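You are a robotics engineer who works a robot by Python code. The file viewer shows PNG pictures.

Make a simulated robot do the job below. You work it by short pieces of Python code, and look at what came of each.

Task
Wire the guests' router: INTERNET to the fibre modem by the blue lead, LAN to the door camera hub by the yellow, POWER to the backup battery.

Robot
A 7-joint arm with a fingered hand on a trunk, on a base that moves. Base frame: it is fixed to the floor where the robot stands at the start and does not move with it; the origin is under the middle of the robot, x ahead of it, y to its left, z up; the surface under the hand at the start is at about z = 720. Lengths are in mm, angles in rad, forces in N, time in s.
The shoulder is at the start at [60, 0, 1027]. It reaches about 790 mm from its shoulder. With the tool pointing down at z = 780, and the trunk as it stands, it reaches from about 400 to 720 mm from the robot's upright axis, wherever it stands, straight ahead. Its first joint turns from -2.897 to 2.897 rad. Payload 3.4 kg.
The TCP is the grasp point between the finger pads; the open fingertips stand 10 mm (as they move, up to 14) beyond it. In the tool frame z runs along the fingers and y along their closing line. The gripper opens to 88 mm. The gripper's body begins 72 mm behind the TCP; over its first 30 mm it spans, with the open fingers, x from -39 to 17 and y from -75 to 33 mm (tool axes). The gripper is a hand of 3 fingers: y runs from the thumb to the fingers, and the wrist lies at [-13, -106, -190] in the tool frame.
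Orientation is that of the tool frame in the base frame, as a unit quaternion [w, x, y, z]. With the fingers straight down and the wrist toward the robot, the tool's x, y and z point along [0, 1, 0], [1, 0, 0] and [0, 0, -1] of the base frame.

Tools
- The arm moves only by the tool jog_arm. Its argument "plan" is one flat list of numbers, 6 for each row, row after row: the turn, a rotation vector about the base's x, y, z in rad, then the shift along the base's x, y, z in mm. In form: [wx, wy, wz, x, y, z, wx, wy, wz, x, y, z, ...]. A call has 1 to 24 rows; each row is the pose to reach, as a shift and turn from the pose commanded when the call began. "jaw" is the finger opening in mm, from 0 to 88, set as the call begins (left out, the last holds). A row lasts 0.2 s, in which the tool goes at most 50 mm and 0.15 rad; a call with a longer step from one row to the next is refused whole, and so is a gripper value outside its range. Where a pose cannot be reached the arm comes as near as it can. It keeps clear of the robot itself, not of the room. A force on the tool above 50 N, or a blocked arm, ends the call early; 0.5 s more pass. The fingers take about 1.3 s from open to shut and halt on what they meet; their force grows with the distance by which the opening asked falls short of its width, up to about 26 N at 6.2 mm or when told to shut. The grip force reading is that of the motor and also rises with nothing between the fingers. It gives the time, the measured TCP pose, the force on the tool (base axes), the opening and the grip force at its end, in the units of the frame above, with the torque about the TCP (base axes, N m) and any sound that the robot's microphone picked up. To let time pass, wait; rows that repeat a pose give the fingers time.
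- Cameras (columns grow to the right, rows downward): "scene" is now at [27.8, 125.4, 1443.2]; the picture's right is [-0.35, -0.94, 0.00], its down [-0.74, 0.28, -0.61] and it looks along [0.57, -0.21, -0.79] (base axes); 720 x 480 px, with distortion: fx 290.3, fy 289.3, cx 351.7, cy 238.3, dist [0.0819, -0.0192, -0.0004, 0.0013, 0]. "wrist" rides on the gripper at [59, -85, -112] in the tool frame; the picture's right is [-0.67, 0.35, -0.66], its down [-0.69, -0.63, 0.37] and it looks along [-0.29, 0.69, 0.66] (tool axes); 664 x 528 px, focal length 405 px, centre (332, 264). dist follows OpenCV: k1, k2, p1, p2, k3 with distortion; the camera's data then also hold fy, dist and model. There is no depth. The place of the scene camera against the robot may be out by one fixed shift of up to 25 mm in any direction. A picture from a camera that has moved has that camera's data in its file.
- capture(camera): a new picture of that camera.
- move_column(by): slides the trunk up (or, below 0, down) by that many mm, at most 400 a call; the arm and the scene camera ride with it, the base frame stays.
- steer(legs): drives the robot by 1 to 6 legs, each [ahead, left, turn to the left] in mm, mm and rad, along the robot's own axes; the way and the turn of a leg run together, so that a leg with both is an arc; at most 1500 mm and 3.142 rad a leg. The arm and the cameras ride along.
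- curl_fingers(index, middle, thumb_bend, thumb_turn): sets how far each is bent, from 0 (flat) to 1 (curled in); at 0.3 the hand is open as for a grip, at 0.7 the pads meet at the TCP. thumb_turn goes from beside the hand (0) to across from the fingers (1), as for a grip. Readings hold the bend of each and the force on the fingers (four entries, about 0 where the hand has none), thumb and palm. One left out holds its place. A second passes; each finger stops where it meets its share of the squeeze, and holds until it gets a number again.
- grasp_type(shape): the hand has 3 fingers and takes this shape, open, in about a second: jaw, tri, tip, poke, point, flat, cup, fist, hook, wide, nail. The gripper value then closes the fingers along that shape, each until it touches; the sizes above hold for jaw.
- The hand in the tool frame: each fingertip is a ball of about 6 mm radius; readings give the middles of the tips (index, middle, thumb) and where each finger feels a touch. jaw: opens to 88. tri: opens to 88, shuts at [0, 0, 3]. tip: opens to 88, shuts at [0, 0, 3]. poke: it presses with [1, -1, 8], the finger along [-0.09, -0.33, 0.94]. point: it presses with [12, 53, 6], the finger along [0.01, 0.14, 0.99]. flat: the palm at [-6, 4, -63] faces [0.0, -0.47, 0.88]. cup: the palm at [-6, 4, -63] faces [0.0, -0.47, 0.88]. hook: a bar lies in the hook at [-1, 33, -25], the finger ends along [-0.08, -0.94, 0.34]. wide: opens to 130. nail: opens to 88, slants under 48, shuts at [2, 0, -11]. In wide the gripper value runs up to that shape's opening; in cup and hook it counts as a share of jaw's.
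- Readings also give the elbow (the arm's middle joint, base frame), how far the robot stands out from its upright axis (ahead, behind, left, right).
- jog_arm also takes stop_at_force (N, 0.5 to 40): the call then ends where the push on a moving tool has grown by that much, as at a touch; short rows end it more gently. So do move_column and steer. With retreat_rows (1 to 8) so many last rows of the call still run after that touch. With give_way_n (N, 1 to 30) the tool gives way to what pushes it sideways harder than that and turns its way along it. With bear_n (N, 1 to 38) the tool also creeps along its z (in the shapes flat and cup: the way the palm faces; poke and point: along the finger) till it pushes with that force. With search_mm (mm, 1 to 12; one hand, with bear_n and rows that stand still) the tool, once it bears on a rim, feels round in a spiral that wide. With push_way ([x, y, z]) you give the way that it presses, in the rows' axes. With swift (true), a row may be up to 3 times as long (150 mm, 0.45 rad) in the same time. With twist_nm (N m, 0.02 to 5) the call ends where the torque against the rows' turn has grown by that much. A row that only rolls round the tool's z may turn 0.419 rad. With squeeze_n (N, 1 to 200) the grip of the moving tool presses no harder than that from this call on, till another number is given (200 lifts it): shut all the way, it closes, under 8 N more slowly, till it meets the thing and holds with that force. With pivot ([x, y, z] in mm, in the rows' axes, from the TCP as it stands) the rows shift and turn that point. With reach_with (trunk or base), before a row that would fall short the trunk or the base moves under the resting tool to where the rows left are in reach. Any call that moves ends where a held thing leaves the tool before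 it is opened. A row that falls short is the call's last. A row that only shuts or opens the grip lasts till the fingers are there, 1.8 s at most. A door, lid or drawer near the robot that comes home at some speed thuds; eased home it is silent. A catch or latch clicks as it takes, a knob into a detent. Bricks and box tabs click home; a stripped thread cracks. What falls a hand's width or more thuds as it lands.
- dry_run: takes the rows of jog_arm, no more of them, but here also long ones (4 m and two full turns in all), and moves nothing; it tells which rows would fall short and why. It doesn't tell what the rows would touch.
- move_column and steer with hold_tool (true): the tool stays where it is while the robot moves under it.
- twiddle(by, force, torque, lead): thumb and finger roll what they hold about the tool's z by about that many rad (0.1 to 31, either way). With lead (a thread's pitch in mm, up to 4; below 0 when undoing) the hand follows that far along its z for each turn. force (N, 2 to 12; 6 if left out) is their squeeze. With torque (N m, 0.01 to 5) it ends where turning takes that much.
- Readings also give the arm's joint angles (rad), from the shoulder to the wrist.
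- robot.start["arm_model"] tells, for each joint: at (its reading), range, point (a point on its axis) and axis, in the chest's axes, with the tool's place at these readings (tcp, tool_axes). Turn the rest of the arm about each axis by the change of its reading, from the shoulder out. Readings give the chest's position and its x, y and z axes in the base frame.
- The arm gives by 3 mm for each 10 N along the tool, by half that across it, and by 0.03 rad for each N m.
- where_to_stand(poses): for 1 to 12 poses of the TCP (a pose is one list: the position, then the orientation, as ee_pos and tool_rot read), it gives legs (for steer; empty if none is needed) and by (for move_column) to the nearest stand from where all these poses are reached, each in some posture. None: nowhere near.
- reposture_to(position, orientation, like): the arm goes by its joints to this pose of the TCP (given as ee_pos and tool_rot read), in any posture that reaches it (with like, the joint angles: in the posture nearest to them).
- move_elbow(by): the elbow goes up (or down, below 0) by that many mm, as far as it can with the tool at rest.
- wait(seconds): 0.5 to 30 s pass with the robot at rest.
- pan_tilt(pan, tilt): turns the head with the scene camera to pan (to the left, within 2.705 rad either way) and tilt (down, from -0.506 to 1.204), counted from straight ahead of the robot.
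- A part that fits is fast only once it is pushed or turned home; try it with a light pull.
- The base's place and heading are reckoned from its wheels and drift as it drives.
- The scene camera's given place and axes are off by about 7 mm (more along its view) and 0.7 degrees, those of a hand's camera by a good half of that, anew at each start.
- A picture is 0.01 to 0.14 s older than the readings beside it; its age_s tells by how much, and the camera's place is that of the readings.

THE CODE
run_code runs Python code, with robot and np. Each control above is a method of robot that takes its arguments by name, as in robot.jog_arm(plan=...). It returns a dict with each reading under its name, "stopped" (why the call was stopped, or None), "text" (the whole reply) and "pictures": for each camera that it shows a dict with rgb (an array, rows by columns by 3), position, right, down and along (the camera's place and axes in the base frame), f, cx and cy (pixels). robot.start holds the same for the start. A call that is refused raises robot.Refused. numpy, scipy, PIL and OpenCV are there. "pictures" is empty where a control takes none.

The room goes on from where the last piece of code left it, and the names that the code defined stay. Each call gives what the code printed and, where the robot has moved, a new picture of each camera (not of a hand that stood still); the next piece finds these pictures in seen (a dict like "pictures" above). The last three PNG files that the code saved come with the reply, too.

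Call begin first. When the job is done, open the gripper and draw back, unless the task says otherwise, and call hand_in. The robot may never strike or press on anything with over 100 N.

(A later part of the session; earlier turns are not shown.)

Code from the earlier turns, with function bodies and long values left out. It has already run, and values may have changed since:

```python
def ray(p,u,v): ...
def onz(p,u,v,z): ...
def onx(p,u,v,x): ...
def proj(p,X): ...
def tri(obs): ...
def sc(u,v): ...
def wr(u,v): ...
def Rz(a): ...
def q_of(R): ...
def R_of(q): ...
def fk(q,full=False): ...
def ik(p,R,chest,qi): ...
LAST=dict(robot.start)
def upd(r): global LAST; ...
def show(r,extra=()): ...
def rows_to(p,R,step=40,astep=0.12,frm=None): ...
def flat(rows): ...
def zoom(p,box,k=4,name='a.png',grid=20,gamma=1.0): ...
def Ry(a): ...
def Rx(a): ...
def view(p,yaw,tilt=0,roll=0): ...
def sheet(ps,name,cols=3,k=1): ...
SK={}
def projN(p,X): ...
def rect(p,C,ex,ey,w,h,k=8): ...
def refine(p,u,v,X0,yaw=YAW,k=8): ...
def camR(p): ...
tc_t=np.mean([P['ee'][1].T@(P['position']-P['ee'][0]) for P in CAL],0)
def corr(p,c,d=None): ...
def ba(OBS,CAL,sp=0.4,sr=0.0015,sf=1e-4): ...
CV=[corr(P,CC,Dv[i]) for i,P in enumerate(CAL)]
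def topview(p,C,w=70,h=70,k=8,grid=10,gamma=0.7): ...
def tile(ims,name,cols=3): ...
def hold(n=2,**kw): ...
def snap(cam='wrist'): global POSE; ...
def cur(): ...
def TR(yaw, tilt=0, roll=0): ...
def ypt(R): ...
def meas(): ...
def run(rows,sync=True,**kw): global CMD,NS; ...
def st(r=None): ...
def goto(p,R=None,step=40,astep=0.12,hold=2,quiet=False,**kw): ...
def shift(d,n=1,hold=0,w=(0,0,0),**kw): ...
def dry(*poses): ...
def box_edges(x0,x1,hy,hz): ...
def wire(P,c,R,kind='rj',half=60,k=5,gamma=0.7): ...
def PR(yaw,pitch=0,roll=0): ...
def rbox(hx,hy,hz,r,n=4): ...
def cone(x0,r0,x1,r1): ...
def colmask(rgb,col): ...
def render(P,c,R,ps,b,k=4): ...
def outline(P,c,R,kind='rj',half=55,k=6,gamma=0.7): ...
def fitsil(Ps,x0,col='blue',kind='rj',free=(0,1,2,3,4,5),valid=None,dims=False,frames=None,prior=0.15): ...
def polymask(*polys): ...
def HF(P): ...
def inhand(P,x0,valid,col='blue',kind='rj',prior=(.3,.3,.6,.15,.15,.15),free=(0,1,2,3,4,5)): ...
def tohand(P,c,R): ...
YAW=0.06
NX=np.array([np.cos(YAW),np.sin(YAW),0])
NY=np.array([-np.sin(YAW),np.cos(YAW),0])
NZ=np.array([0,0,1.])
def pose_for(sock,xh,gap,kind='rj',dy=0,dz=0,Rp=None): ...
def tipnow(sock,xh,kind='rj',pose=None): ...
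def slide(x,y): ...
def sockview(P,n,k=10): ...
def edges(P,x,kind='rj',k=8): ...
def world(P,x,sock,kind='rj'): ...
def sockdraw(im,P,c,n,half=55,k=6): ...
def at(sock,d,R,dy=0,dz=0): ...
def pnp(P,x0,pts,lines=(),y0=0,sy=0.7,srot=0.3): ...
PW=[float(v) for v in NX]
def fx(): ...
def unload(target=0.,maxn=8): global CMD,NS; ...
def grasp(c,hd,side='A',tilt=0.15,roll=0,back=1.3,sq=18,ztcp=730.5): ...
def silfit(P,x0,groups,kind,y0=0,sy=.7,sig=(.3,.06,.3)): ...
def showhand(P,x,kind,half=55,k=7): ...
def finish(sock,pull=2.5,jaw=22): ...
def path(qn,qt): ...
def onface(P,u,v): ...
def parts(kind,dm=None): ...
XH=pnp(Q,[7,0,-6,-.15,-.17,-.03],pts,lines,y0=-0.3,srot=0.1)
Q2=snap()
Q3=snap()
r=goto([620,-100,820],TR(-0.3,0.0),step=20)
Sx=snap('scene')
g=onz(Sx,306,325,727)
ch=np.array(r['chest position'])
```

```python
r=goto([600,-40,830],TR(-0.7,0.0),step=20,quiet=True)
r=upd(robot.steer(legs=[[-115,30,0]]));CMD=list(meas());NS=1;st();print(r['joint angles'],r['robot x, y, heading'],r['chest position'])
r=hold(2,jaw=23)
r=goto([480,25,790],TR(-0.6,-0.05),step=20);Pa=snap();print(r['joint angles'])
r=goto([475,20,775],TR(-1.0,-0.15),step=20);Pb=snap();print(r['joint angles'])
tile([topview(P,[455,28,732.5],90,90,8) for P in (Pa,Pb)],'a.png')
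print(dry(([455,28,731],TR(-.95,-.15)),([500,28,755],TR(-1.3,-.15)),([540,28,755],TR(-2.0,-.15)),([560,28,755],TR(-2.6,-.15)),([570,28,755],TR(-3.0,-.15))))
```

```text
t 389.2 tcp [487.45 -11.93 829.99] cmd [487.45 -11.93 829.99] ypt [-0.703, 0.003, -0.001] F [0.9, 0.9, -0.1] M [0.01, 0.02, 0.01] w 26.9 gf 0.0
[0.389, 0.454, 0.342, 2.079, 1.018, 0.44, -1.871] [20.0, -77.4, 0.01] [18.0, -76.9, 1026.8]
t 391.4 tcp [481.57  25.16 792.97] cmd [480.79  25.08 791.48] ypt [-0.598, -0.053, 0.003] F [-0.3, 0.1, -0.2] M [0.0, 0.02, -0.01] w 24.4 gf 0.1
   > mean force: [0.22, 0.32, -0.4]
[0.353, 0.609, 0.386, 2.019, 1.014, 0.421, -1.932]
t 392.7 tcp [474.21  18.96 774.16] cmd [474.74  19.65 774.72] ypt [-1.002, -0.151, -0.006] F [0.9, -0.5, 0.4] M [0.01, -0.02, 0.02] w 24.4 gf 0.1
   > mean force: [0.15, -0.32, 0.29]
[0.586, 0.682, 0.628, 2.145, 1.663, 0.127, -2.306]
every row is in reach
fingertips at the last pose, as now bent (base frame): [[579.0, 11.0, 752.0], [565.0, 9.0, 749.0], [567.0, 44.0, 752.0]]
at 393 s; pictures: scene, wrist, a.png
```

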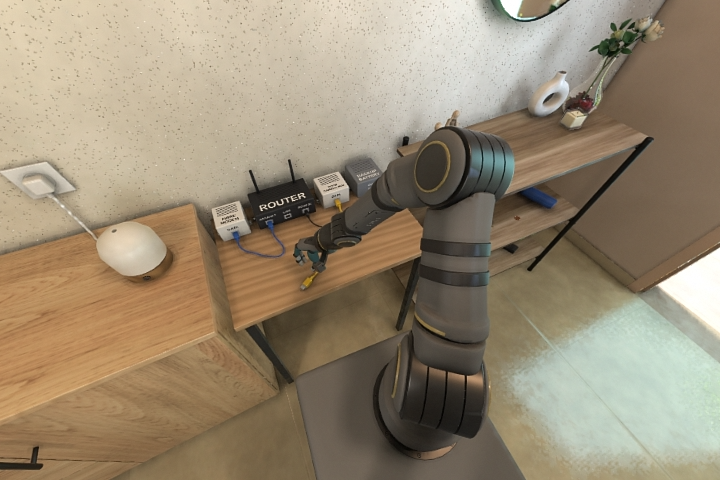

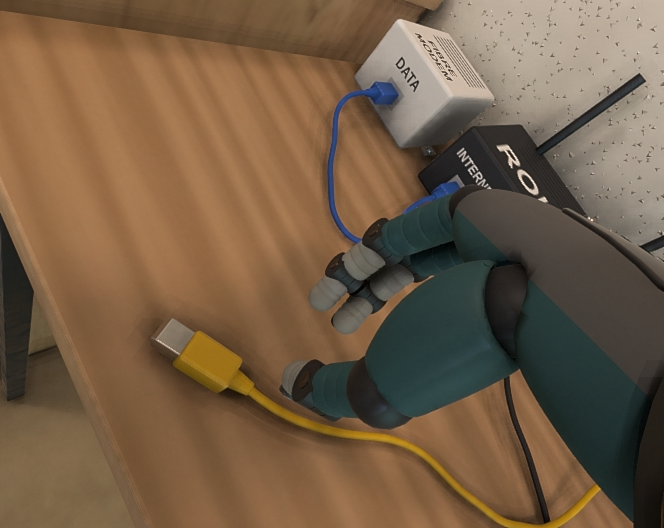

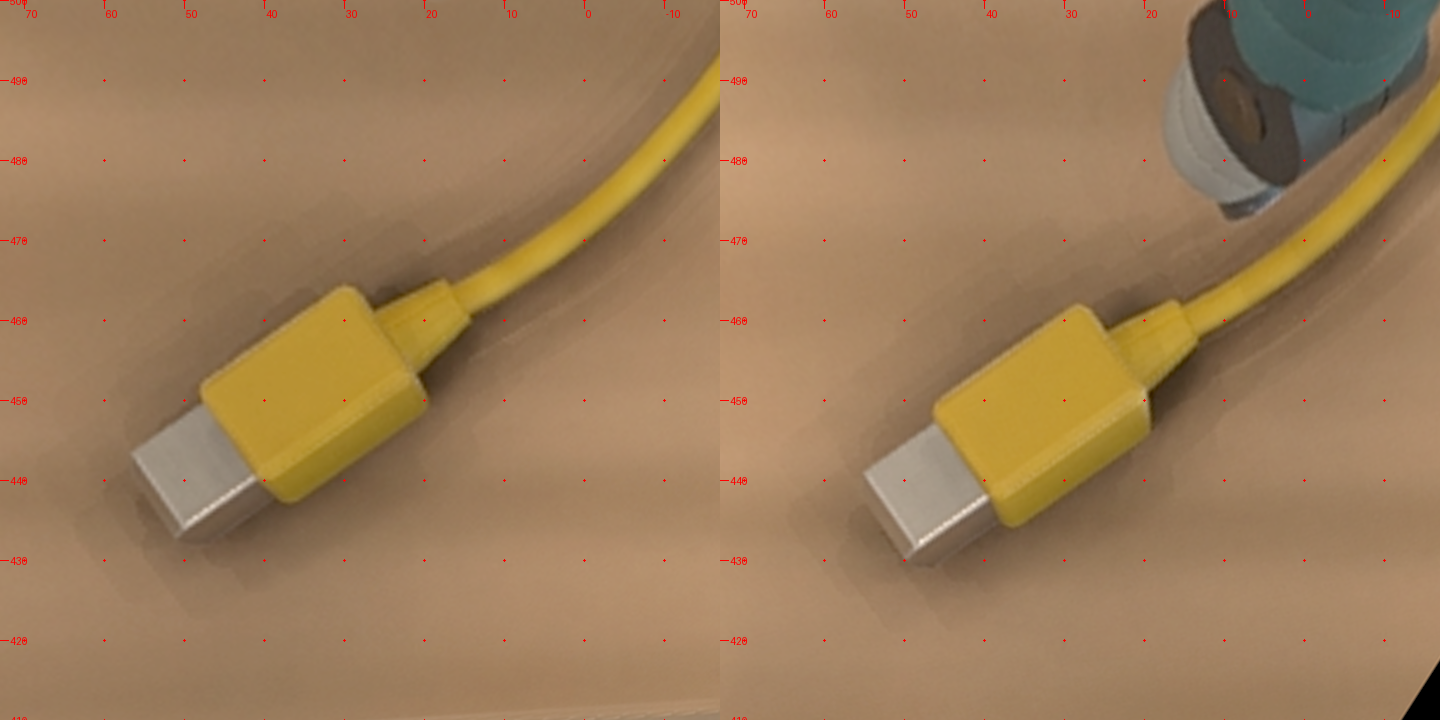

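```python
Pg=grasp([451,34,726.5],2.165,'B',0.17,back=4.5,ztcp=731)
P2=snap()
r=shift([0,0,25],n=5,hold=2);print(r['fingertips'],r['finger forces'],r['joint angles'])
P3=snap()
tile([zoom(P,(245,270,365,390),5,None,10,.7) for P in (Pg,P2,P3)],'a.png')
print(dry(([490,40,757],TR(-1.3,-.17)),([530,45,757],TR(-1.9,-.17)),([560,40,757],TR(-2.6,-.17)),([570,30,757],TR(-3.0,-.17))))
```

```text
t 397.3 tcp [453.9   28.51 731.62] cmd [453.9   28.51 731.62] ypt [-0.976, -0.175, 0.002] F [-0.4, -0.2, 2.3] M [-0.01, -0.03, -0.01] w 23.9 gf 0.0
   > mean force: [0.27, 0.62, 2.26]
   > touch: [-, [-11.7, 15.0, 9.8], -]
   > stopped in row 11: the force on the tool changed by as much as was asked; the commanded pose now lies on the row's line, as far along as the tool got
t 397.9 tcp [453.69  28.43 731.9 ] cmd [453.9   28.51 732.02] ypt [-0.976, -0.175, 0.002] F [-1.3, -0.8, 1.6] M [0.0, -0.02, -0.03] w 23.9 gf 0.0
   > touch: [-, [-11.7, 15.9, 9.7], -]
t 399.6 tcp [453.82  28.6  731.89] cmd [453.9   28.51 732.02] ypt [-0.976, -0.175, 0.001] F [1.5, -0.4, 1.7] M [0.02, -0.04, 0.02] w 9.2 gf 12.3
   > mean force: [0.17, 0.21, 1.67]
   > touch: [[7.1, 7.5, 2.6], [-6.4, 6.4, 4.0], [1.2, -8.3, 3.7]]
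[[7.0, 10.7, 2.9], [-6.1, 9.8, 3.2], [1.0, -11.4, 2.0]] [5.7, 8.5, 0.0, 0.0, 12.6, 0.0]
t 401.1 tcp [455.6   29.3  755.01] cmd [454.75  28.91 756.02] ypt [-0.975, -0.174, 0.001] F [0.7, -0.5, 0.6] M [-0.02, -0.01, -0.02] w 9.5 gf 12.6
   > mean force: [0.14, 0.36, 0.06]
   > touch: [[6.8, 7.8, 2.5], [-7.0, 6.7, 3.1], [0.7, -7.8, 3.2]]
[[7.0, 10.7, 2.9], [-7.7, 10.4, 3.1], [0.6, -12.3, 3.1]] [5.6, 6.8, 0.0, 0.0, 12.4, 0.0] [0.396, 0.663, 0.429, 2.19, 1.911, 0.272, -2.506]
every row is in reach
fingertips at the last pose, as now bent (base frame): [[578.0, 20.0, 755.0], [563.0, 19.0, 753.0], [569.0, 42.0, 754.0]]
at 401 s; pictures: scene, wrist, a.png
```

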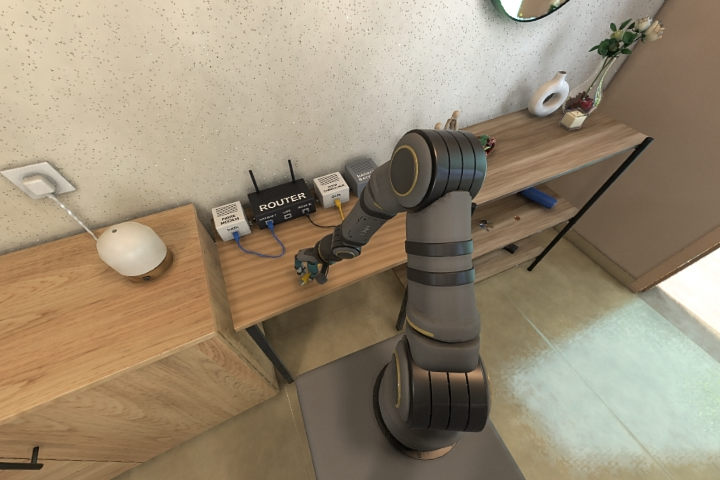

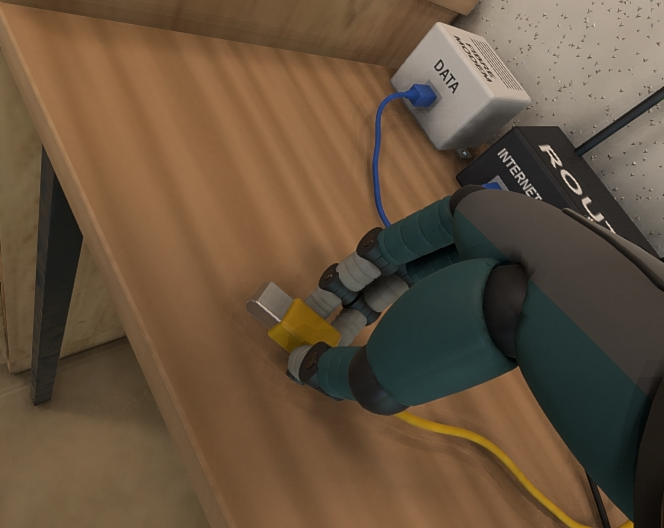

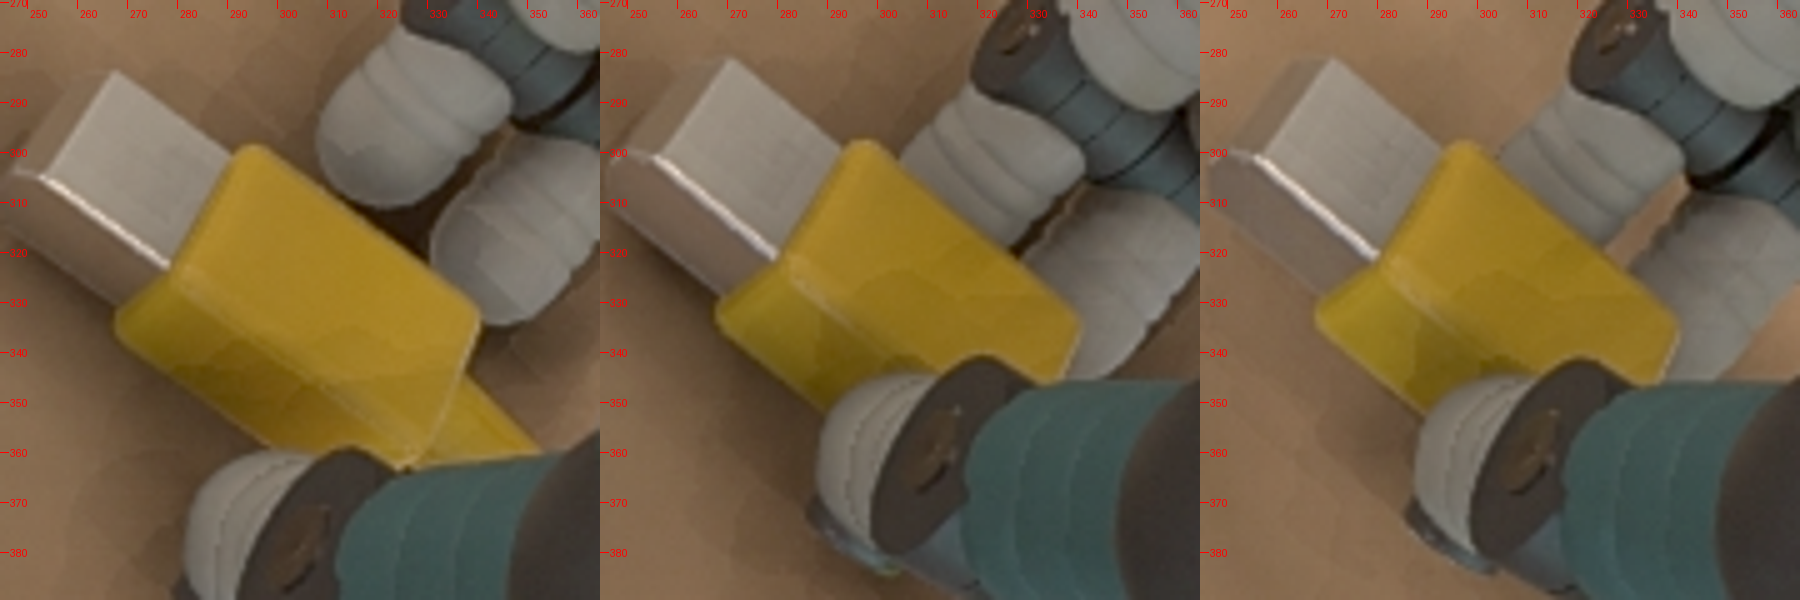

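```python
r=goto([495,45,760],TR(-1.45,-.17),step=8,astep=.07,quiet=True);print(r['joint angles'])
r=goto([560,40,762],TR(-1.6,-.17),step=8,astep=.07,quiet=True);print(r['joint angles'])
r=upd(robot.steer(legs=[[55,0,0]],hold_tool=True));CMD=list(meas());NS=1
r=goto([600,30,762],TR(-1.6,-.17),step=8,astep=.07,quiet=True);print(r['joint angles'])
r=upd(robot.steer(legs=[[52,0,0]],hold_tool=True));CMD=list(meas());NS=1;st();print(r['joint angles'],r['robot x, y, heading'],r['chest position'])
LV=[]
for p,yw in (([610,15,765],-1.6),([620,10,765],-1.9),([625,15,765],-2.2)):
    r=goto(p,TR(yw,-.17),step=8,astep=.07,quiet=True);Q=snap();LV.append(Q);print(r['joint angles'],Q['tcp']-CMD[0])
tile([sockview(Q,'lan') for Q in LV]+[sockview(Q,'inet') for Q in LV],'a.png')
```

```text
[-0.222, 0.609, -0.028, 2.157, 2.796, 0.3, -2.632]
[-0.375, 0.733, -0.201, 1.902, 2.649, 0.168, -2.262]
[-0.466, 0.719, -0.321, 1.976, 2.513, 0.239, -2.091]
t 410.8 tcp [597.69  30.25 762.42] cmd [597.69  30.25 762.42] ypt [-1.602, -0.168, -0.0] F [-1.3, 0.1, -0.2] M [0.0, 0.0, -0.01] w 10.1 gf 12.7
   > touch: [[5.4, 5.2, 3.2], [-7.9, 6.6, 2.6], [-0.5, -9.2, 3.0]]
[-0.667, 0.653, -0.476, 2.196, 2.66, 0.358, -2.161] [129.4, -78.8, 0.008] [124.3, -77.6, 1029.1]
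[-0.602, 0.656, -0.473, 2.161, 2.536, 0.356, -2.087] [-0.09 -0.54  0.69]
[-0.859, 0.752, -0.661, 2.129, 2.78, 0.23, -1.894] [-0.84 -0.58  0.23]
[-1.031, 0.846, -0.761, 2.047, 2.878, -0.002, -1.607] [ 0.34 -0.57  0.91]
at 415 s; pictures: scene, wrist, a.png
```

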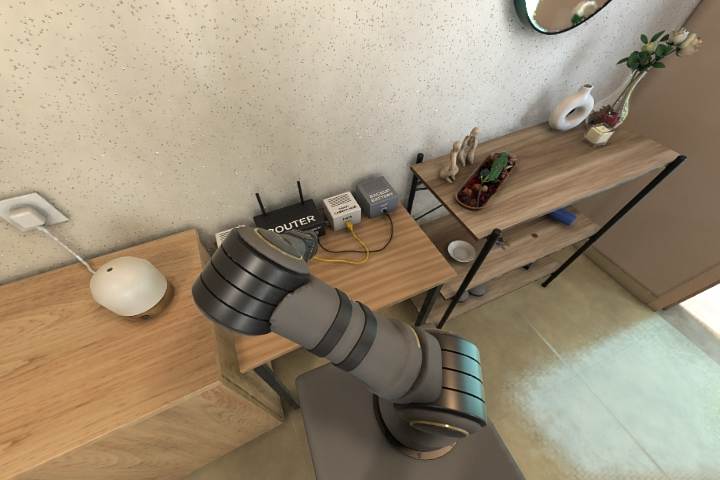

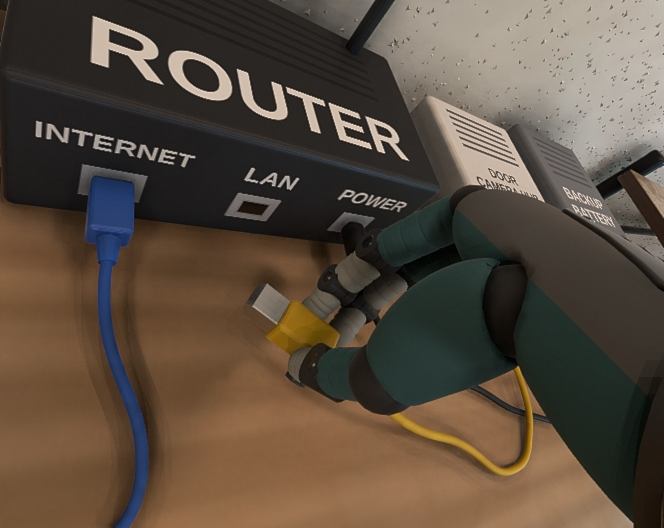

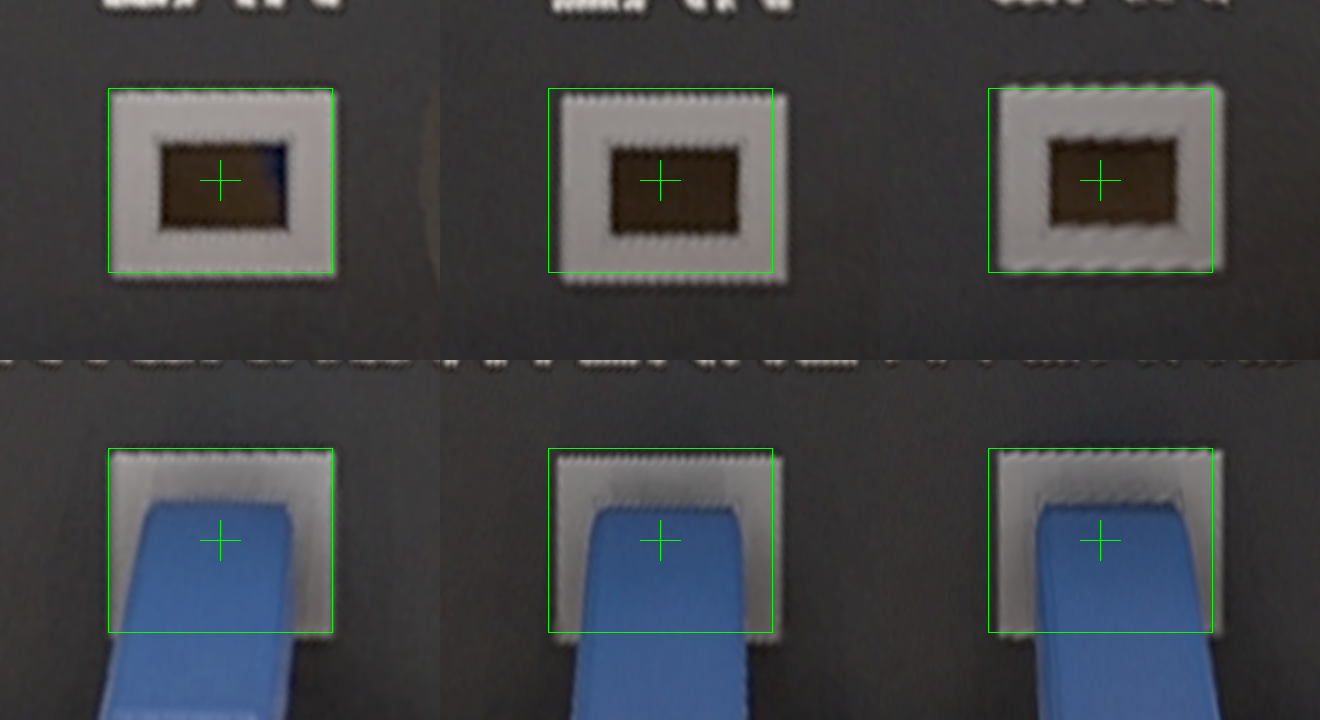

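```python
SK['lan']=SK['lan']-1.0*NY-0.5*NZ
print(LAST['elbow'])
print(dry(([630,20,760],TR(-2.5,-.17)),([640,25,755],TR(-2.8,-.17)),([650,26,750],TR(-3.08,-.17)),([700,28,749],TR(-3.08,-.17))))
ch=np.array(LAST['chest position']);q=np.array(LAST['joint angles'])
for p,yw in (([630,20,760],-2.5),([640,25,755],-2.8),([650,26,750],-3.08),([700,28,749],-3.08)):
    q,e=ik(np.array(p),TR(yw,-.17),ch,q);f=fk(q,True);print(q,round(e,2),'elbow',f[2][3]+ch,'wrist',f[2][5]+ch)
```

```text
[313.6, 93.8, 1182.9]
every row is in reach
fingertips at the last pose, as now bent (base frame): [[709.0, 19.0, 746.0], [695.0, 18.0, 744.0], [700.0, 40.0, 745.0]]
[-1.06  0.92 -0.73  1.91  2.85 -0.29 -1.27] 0.0 elbow [ 313.16  105.3  1167.41] wrist [530.91  78.16 944.98]
[-0.96  0.97 -0.62  1.69  2.85 -0.6  -1.04] 0.0 elbow [ 333.77  100.18 1152.6 ] wrist [562.52 109.85 939.97]
[-0.82  1.05 -0.49  1.46  2.85 -0.88 -0.85] 0.0 elbow [ 361.48   86.49 1133.51] wrist [598.98 128.96 934.97]
[-0.68  1.18 -0.44  1.15  2.85 -1.01 -0.93] 0.0 elbow [ 390.75   69.84 1098.92] wrist [648.98 130.96 933.97]
at 415 s; pictures: scene, wrist
```

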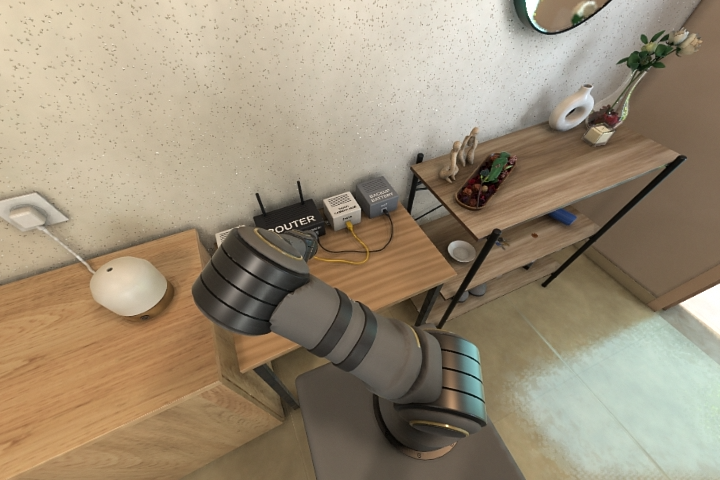

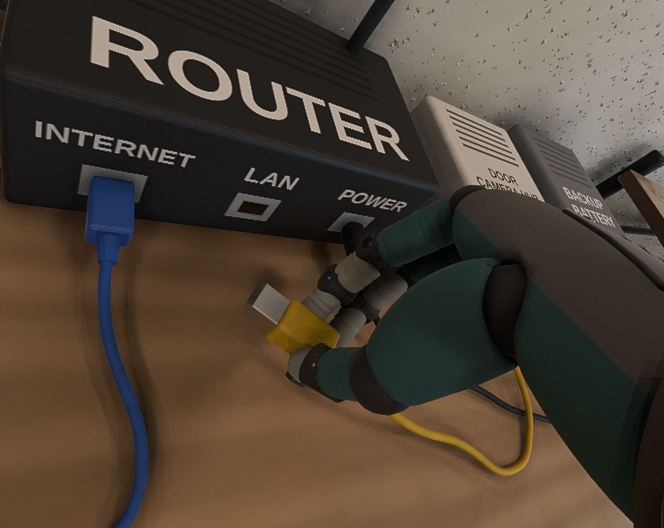

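```python
print('ant base',tri([(CV[1],408,172),(CV[5],404,157),(CV[11],333,142)]),'top',tri([(CV[1],524,96),(CV[5],490,126),(CV[11],421,65)]))
XH=np.array([-5,-1,-5.5,np.pi,-0.17,0])
p,R=pose_for('lan',XH,-11.5);print('camera when home',p+R@tc_t)
p,R=pose_for('lan',XH,22);print(p,ypt(R))
r=goto([632,22,758],TR(-2.65,-.17),step=8,astep=.06,quiet=True);print(r['joint angles'])
r=goto(p,R,step=8,astep=.06);r=upd(robot.wait(seconds=1));print(r['fingertips'],r['finger forces'],r['joint angles'])
Q=snap();tile([zoom(Q,(240,270,350,365),10,None,10,.7),sockview(Q,'lan')],'a.png',1)
```

```text
ant base (array([792.13,  94.  , 788.62]), [0.5, 0.6, 1.0]) top (array([794.18,  94.26, 875.92]), [0.1, 0.1, 0.2])
camera when home [716.6  112.46 868.65]
[648.44  23.2  748.32] [-3.082, -0.17, 0.0]
[-0.974, 0.913, -0.63, 1.817, 2.744, -0.454, -1.072]
t 419.4 tcp [648.95  24.03 747.89] cmd [648.52  23.33 748.25] ypt [-3.081, -0.173, 0.002] F [1.0, -0.5, -0.1] M [0.02, 0.02, 0.0] w 8.8 gf 12.7
   > mean force: [0.18, 0.18, -0.38]
   > touch: [[6.6, 5.7, 2.7], [-6.0, 7.5, 3.1], [0.3, -9.4, 3.1]]
[[6.9, 10.2, 2.2], [-6.6, 10.3, 3.0], [0.0, -11.0, 2.8]] [4.7, 7.8, 0.0, 0.0, 12.4, 0.0] [-0.73, 1.014, -0.382, 1.471, 2.719, -0.892, -0.773]
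at 420 s; pictures: scene, wrist, a.png
```

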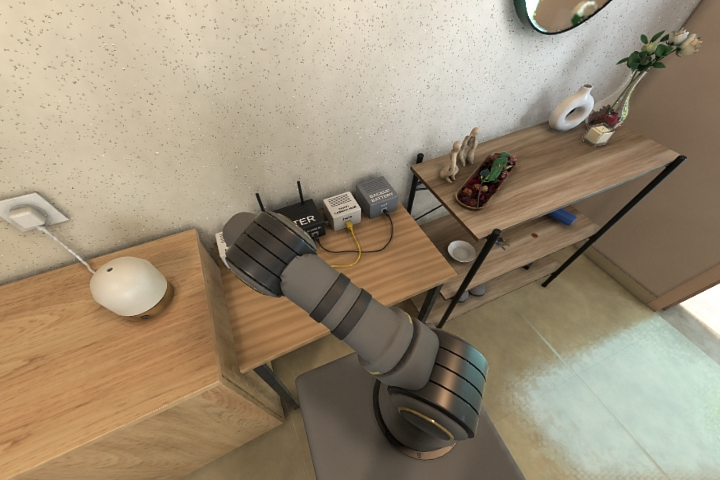

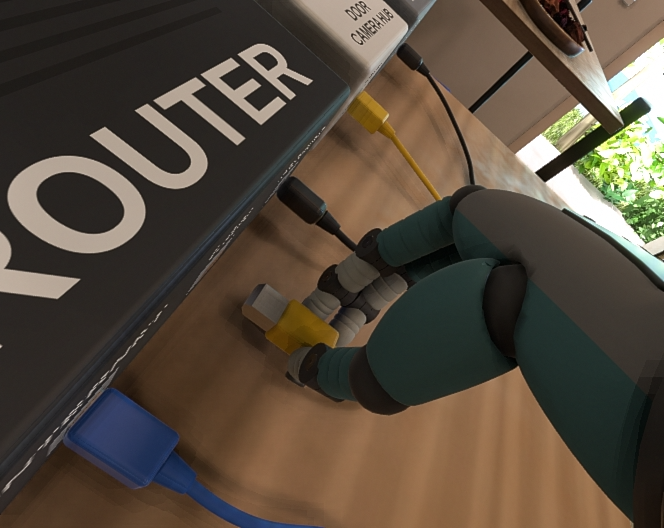

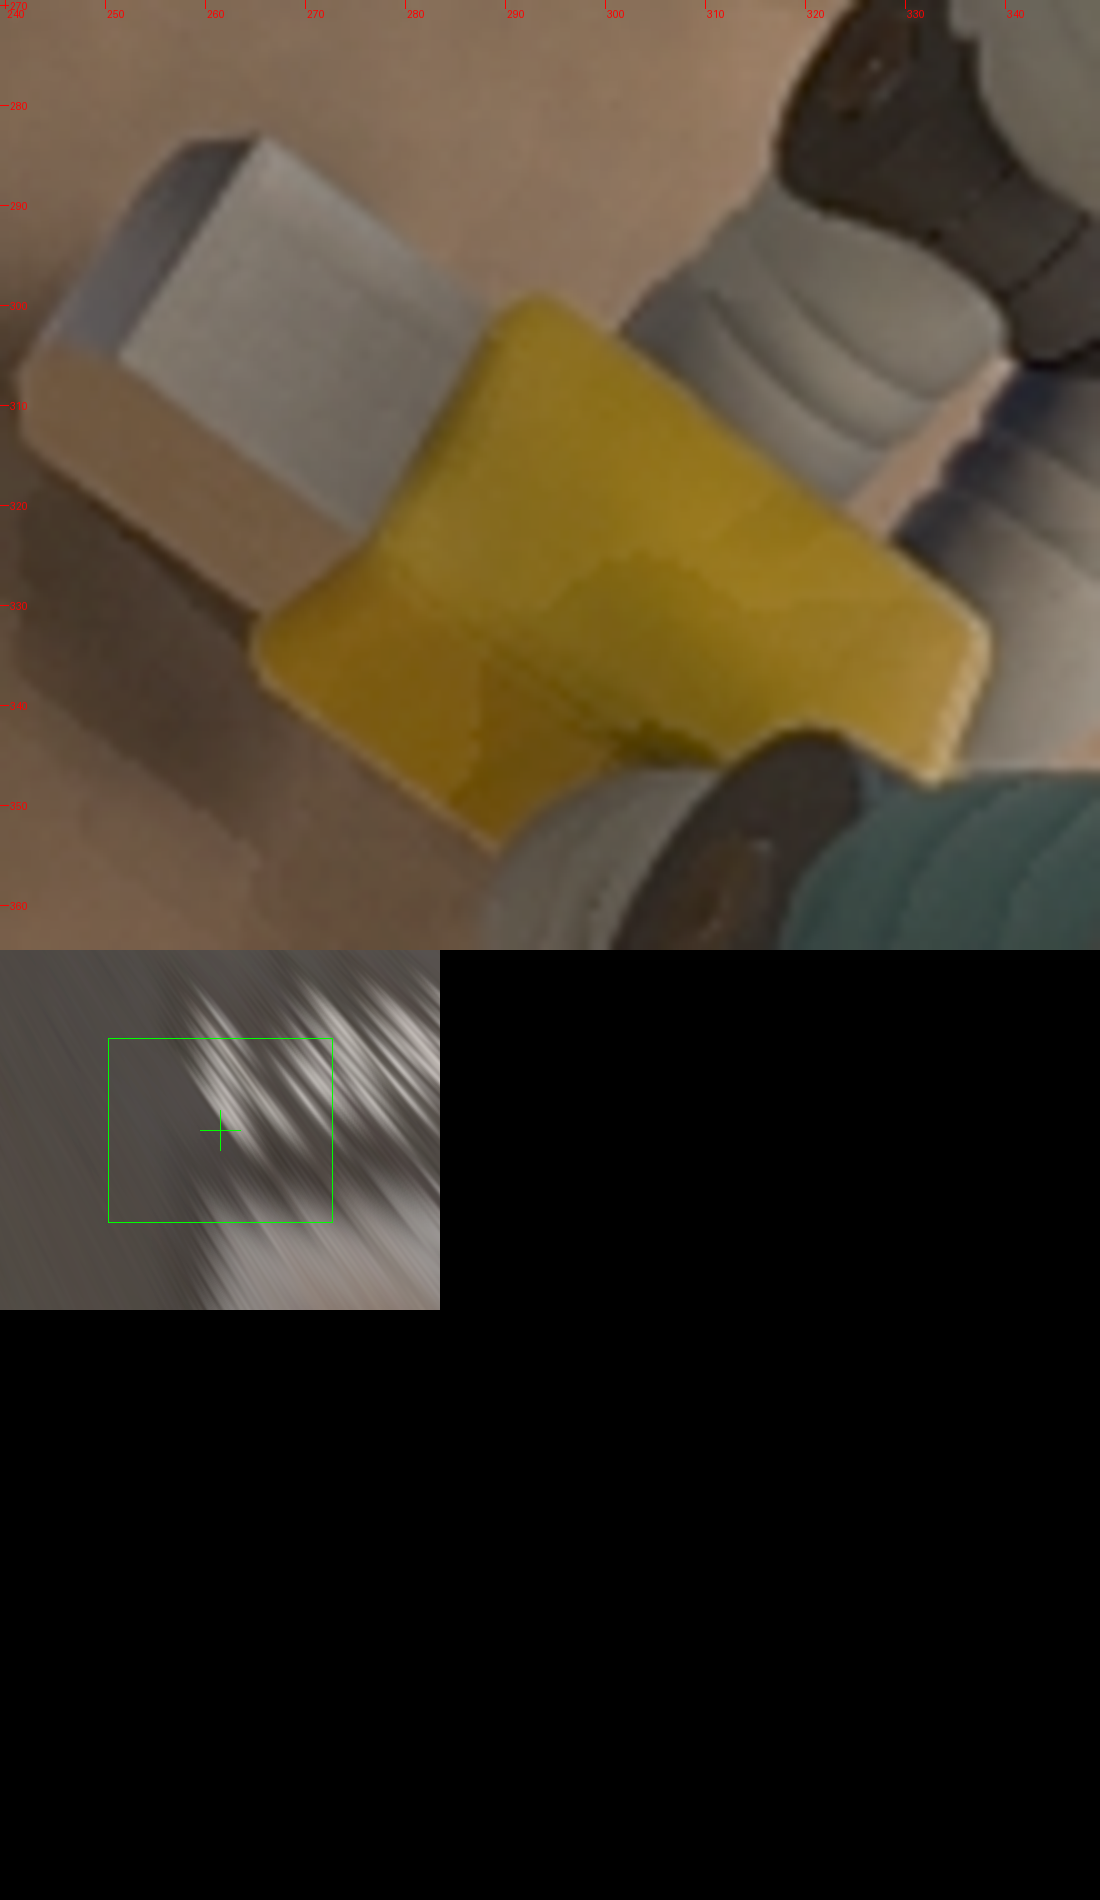

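```python
pts=[((23.3,5.85,4),(251.3,305)),((23.3,-5.85,4),(265.5,283)),((11.3,-6.4,5.7),(293,299.7)),((11.3,6.4,-5.7),(265.5,335)),((-11.3,-6.4,5.7),(337.5,333))]
lines=[((0,5.85,4),(23,5.85,4),(275.5,323)),((0,-5.85,4),(23,-5.85,4),(288.5,300)),((0,5.85,-4),(23,5.85,-4),(265,331)),((0,5.85,-4),(23,5.85,-4),(244,315.5)),((0,6.5,-5.9),(11,6.5,-5.9),(289,355)),((0,-6.5,5.9),(11,-6.5,5.9),(315,313.8))]
XH=pnp(Q,XH,pts,lines,y0=-0.8,sy=.4,srot=0.1)
i1=showhand(Q,XH,'rj',60,7)
p,R=pose_for('lan',XH,6);print(p,ypt(R))
r=goto(p,R,step=5,astep=.05);print(tipnow('lan',XH),r['joint angles'])
Q2=snap();tile([i1,showhand(Q2,XH,'rj',60,7)],'a.png',2)
```

```text
pnp [-6.01 -0.92 -5.33] [3.178, -0.115, 0.043] res [ 0.4  0.1 -0.3 -0.4  0.4 -1.  -1.1  0.6  0.8  0.6 -0.4  0.7 -0.2  0.1 -2.2  2.  -0.3  0.4  0.5  0.4]
[663.63  24.6  748.37] [-3.113, -0.117, 0.039]
t 421.8 tcp [662.75  26.31 747.08] cmd [663.48  24.89 748.16] ypt [-3.11, -0.119, 0.036] F [0.2, 0.2, 0.2] M [-0.01, 0.02, 0.0] w 9.1 gf 12.0
   > mean force: [0.46, -0.04, -0.38]
   > touch: [[7.0, 6.1, 4.0], [-6.9, 7.2, 2.3], [0.9, -8.6, 3.1]]
[-6.77  1.87 -1.22] [-0.607, 1.086, -0.251, 1.283, 2.644, -1.065, -0.784]
at 422 s; pictures: scene, wrist, a.png
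```

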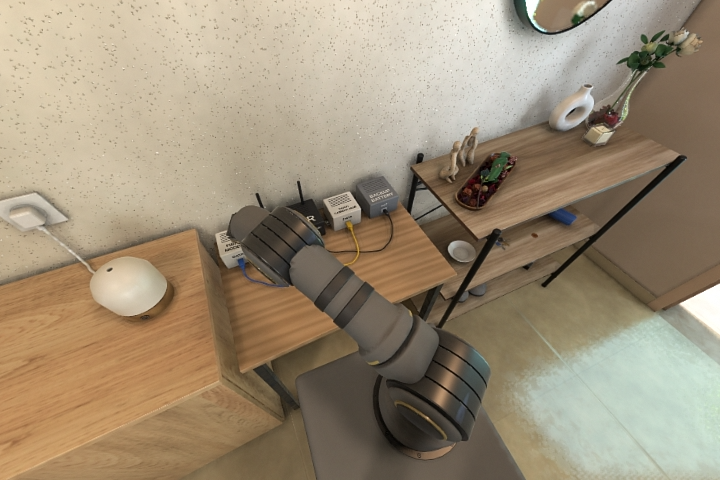

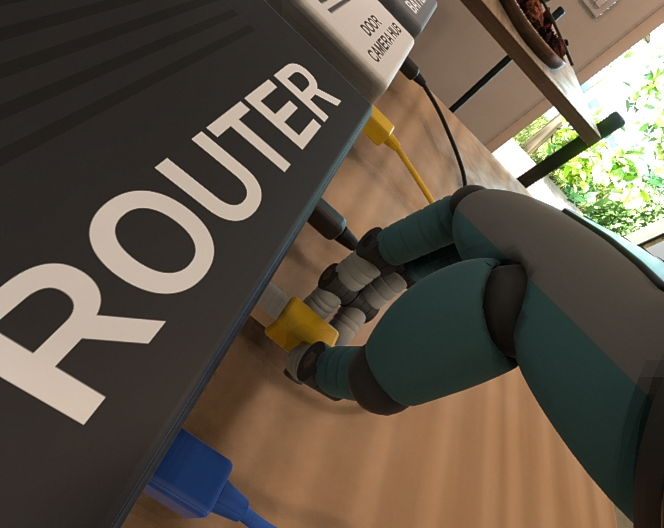

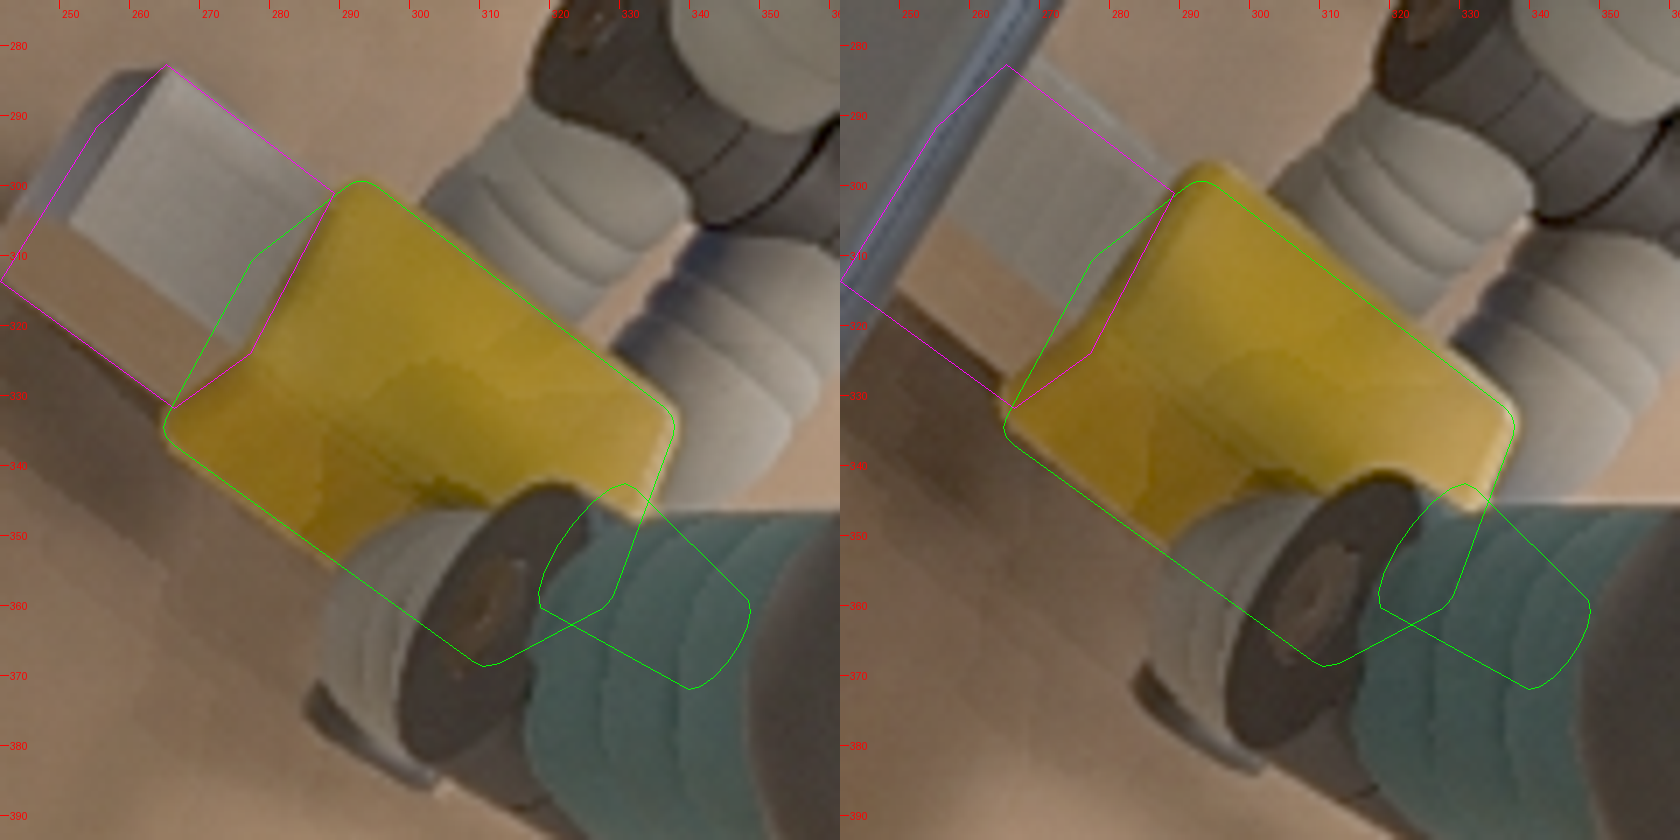

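```python
r=shift(0.5*NZ,hold=1)
r=shift(NX*15,n=18,stop_at_force=4)
r=upd(robot.wait(seconds=0.5));st();print(r['fingertips'],tipnow('lan',XH))
Q2=snap();tile([showhand(Q2,XH,'rj',60,6)],'a.png')
```

```text
t 422.8 tcp [662.92  25.13 747.57] cmd [663.39  24.93 748.48] ypt [-3.111, -0.118, 0.035] F [-0.1, -0.3, -0.4] M [-0.01, -0.02, 0.0] w 10.4 gf 13.0
   > touch: [[8.2, 6.4, 3.3], [-5.6, 6.1, 2.7], [2.6, -7.6, 2.8]]
t 425.5 tcp [670.79  26.75 748.27] cmd [670.79  26.75 748.27] ypt [-3.114, -0.116, 0.037] F [-0.9, -0.4, -0.4] M [0.02, -0.01, 0.0] w 8.9 gf 18.0
   > touch: [[6.6, 6.2, 3.4], [-5.1, 7.6, 3.8], [1.2, -7.6, 2.9]]
   > stopped in row 11: the force on the tool changed by as much as was asked; the commanded pose now lies on the row's line, as far along as the tool got
t 426.0 tcp [670.76  26.86 748.26] cmd [670.79  26.75 748.27] ypt [-3.113, -0.116, 0.037] F [-1.1, -2.2, -0.1] M [-0.02, -0.02, -0.04] w 8.9 gf 18.0
   > mean force: [-1.98, -1.54, -0.16]
   > touch: [[7.0, 7.2, 3.4], [-5.4, 7.8, 4.1], [1.1, -6.9, 2.2]]
[[6.7, 11.4, 3.3], [-6.6, 10.4, 1.5], [0.1, -11.3, 1.8]] [ 1.25  1.83 -0.14]
at 426 s; pictures: scene, wrist, a.png
```

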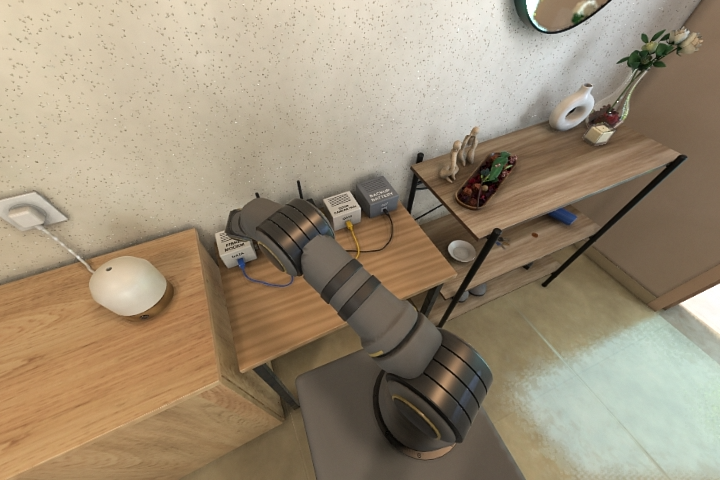

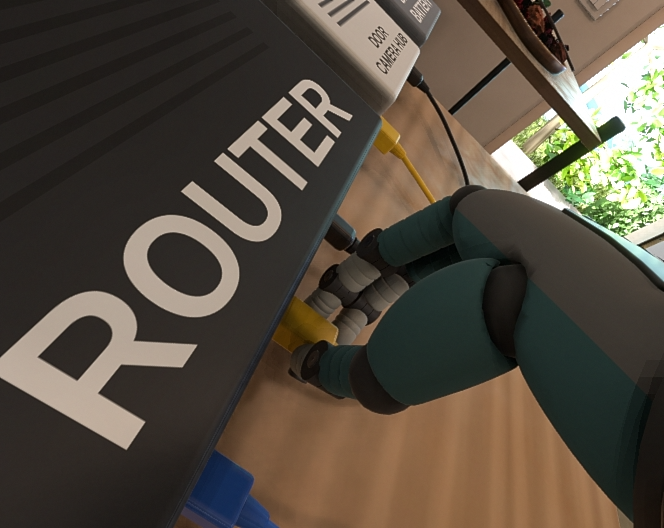

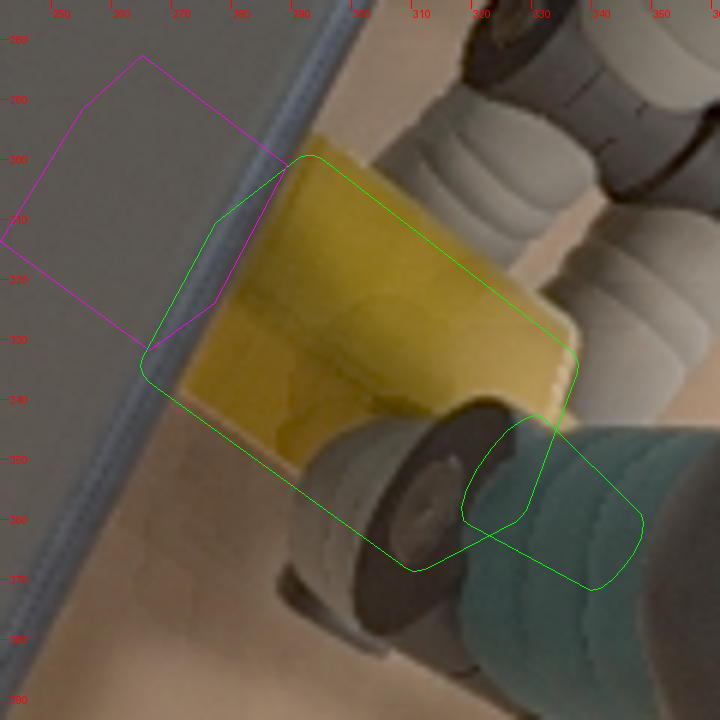

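```python
r=shift(-0.6*NY,hold=1)
r=run([np.zeros(6)]*4,bear_n=12,search_mm=2.5,push_way=PW);st();print(r['fingertips'],r['finger forces'],tipnow('lan',XH))
Q2=snap();tile([showhand(Q2,XH,'rj',60,6)],'a.png')
```

```text
t 427.0 tcp [670.79  26.67 747.92] cmd [670.81  26.41 748.09] ypt [-3.113, -0.117, 0.036] F [0.7, -0.9, 0.8] M [-0.02, -0.03, 0.02] w 9.0 gf 12.6
   > touch: [[6.1, 7.5, 3.0], [-4.8, 7.6, 5.0], [0.5, -6.6, 3.0]]
t 444.1 tcp [675.56  24.02 749.25] cmd [675.56  24.02 749.25] ypt [-3.135, -0.099, 0.047] F [-8.6, 1.2, -1.1] M [-0.01, 0.09, 0.02] w 6.7 gf 18.2
   > mean force: [-5.45, -0.32, 0.25]
   > touch: [[6.5, 7.4, 2.8], [-7.0, 4.8, 5.5], [-1.7, -6.3, 3.0]]
   > the tool went since the first touch: [2.5, -1.6, 1.7]
[[7.0, 10.0, 3.0], [-7.7, 8.3, 3.5], [-1.4, -10.6, 3.0]] [6.6, 15.7, 0.0, 0.0, 17.7, 0.0] [ 5.78 -2.02  0.33]
at 444 s; pictures: scene, wrist, a.png
```

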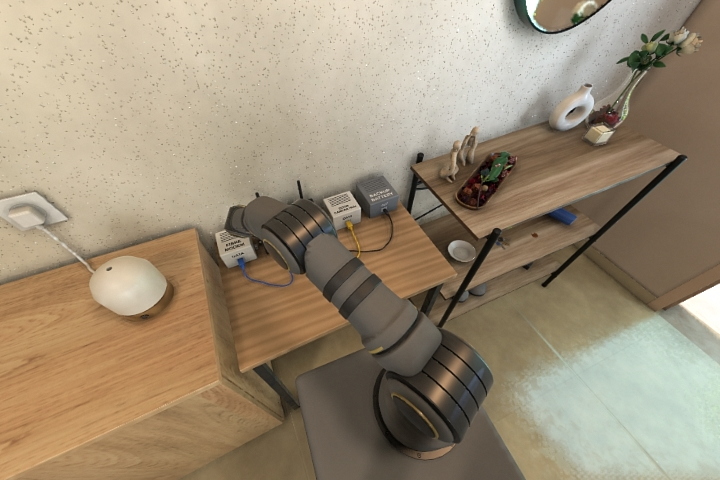

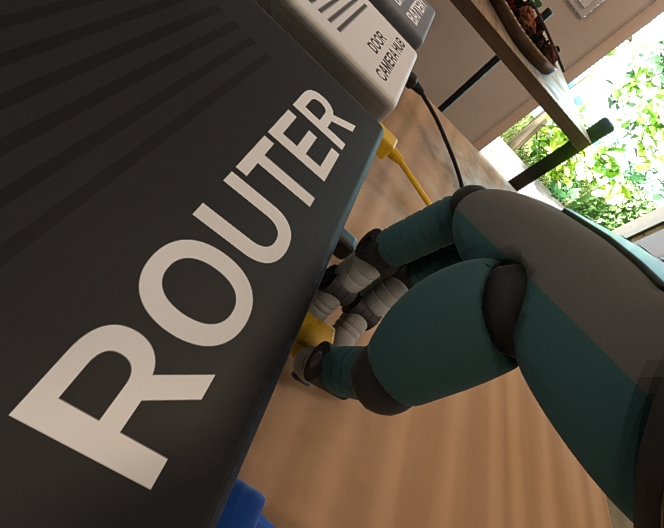

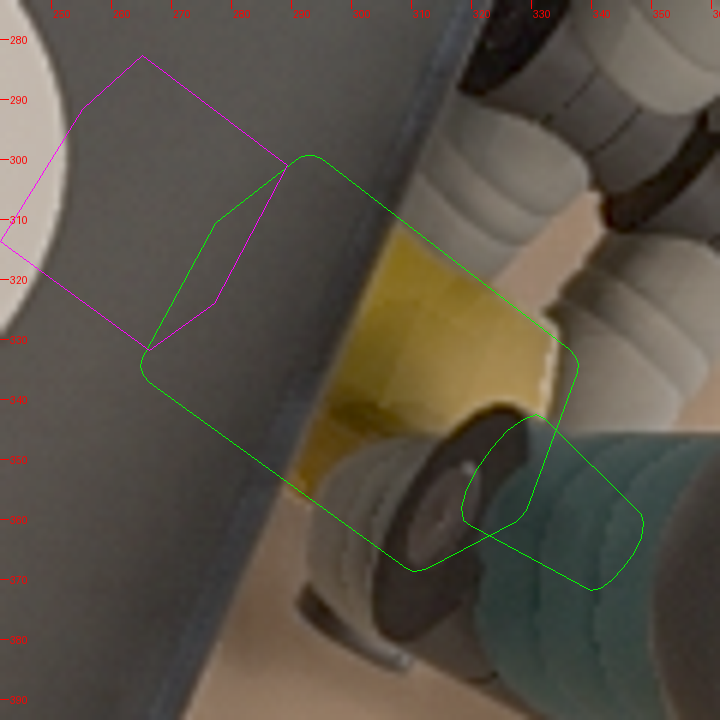

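```python
r=run([np.zeros(6)]*18,bear_n=21,push_way=PW);st();print(r['fingertips'],r['finger forces'],tipnow('lan',XH))
Q2=snap();tile([showhand(Q2,XH,'rj',60,6)],'a.png')
```

```text
t 448.0 tcp [676.66  24.46 749.04] cmd [676.66  24.46 749.04] ypt [-3.141, -0.089, 0.046] F [-21.5, 1.7, -1.2] M [0.0, 0.21, -0.11] w 7.0 gf 18.0
   > mean force: [-19.16, 0.94, -1.55]
   > touch: [[6.7, 6.5, 3.3], [-7.3, 4.9, 6.5], [-0.5, -8.5, 1.7]]
[[7.9, 9.6, 3.3], [-8.7, 7.6, 3.4], [-1.9, -11.1, 2.6]] [8.6, 25.6, 0.0, 0.0, 18.2, 0.0] [ 6.86 -1.8  -0.17]
at 448 s; pictures: scene, wrist, a.png
```

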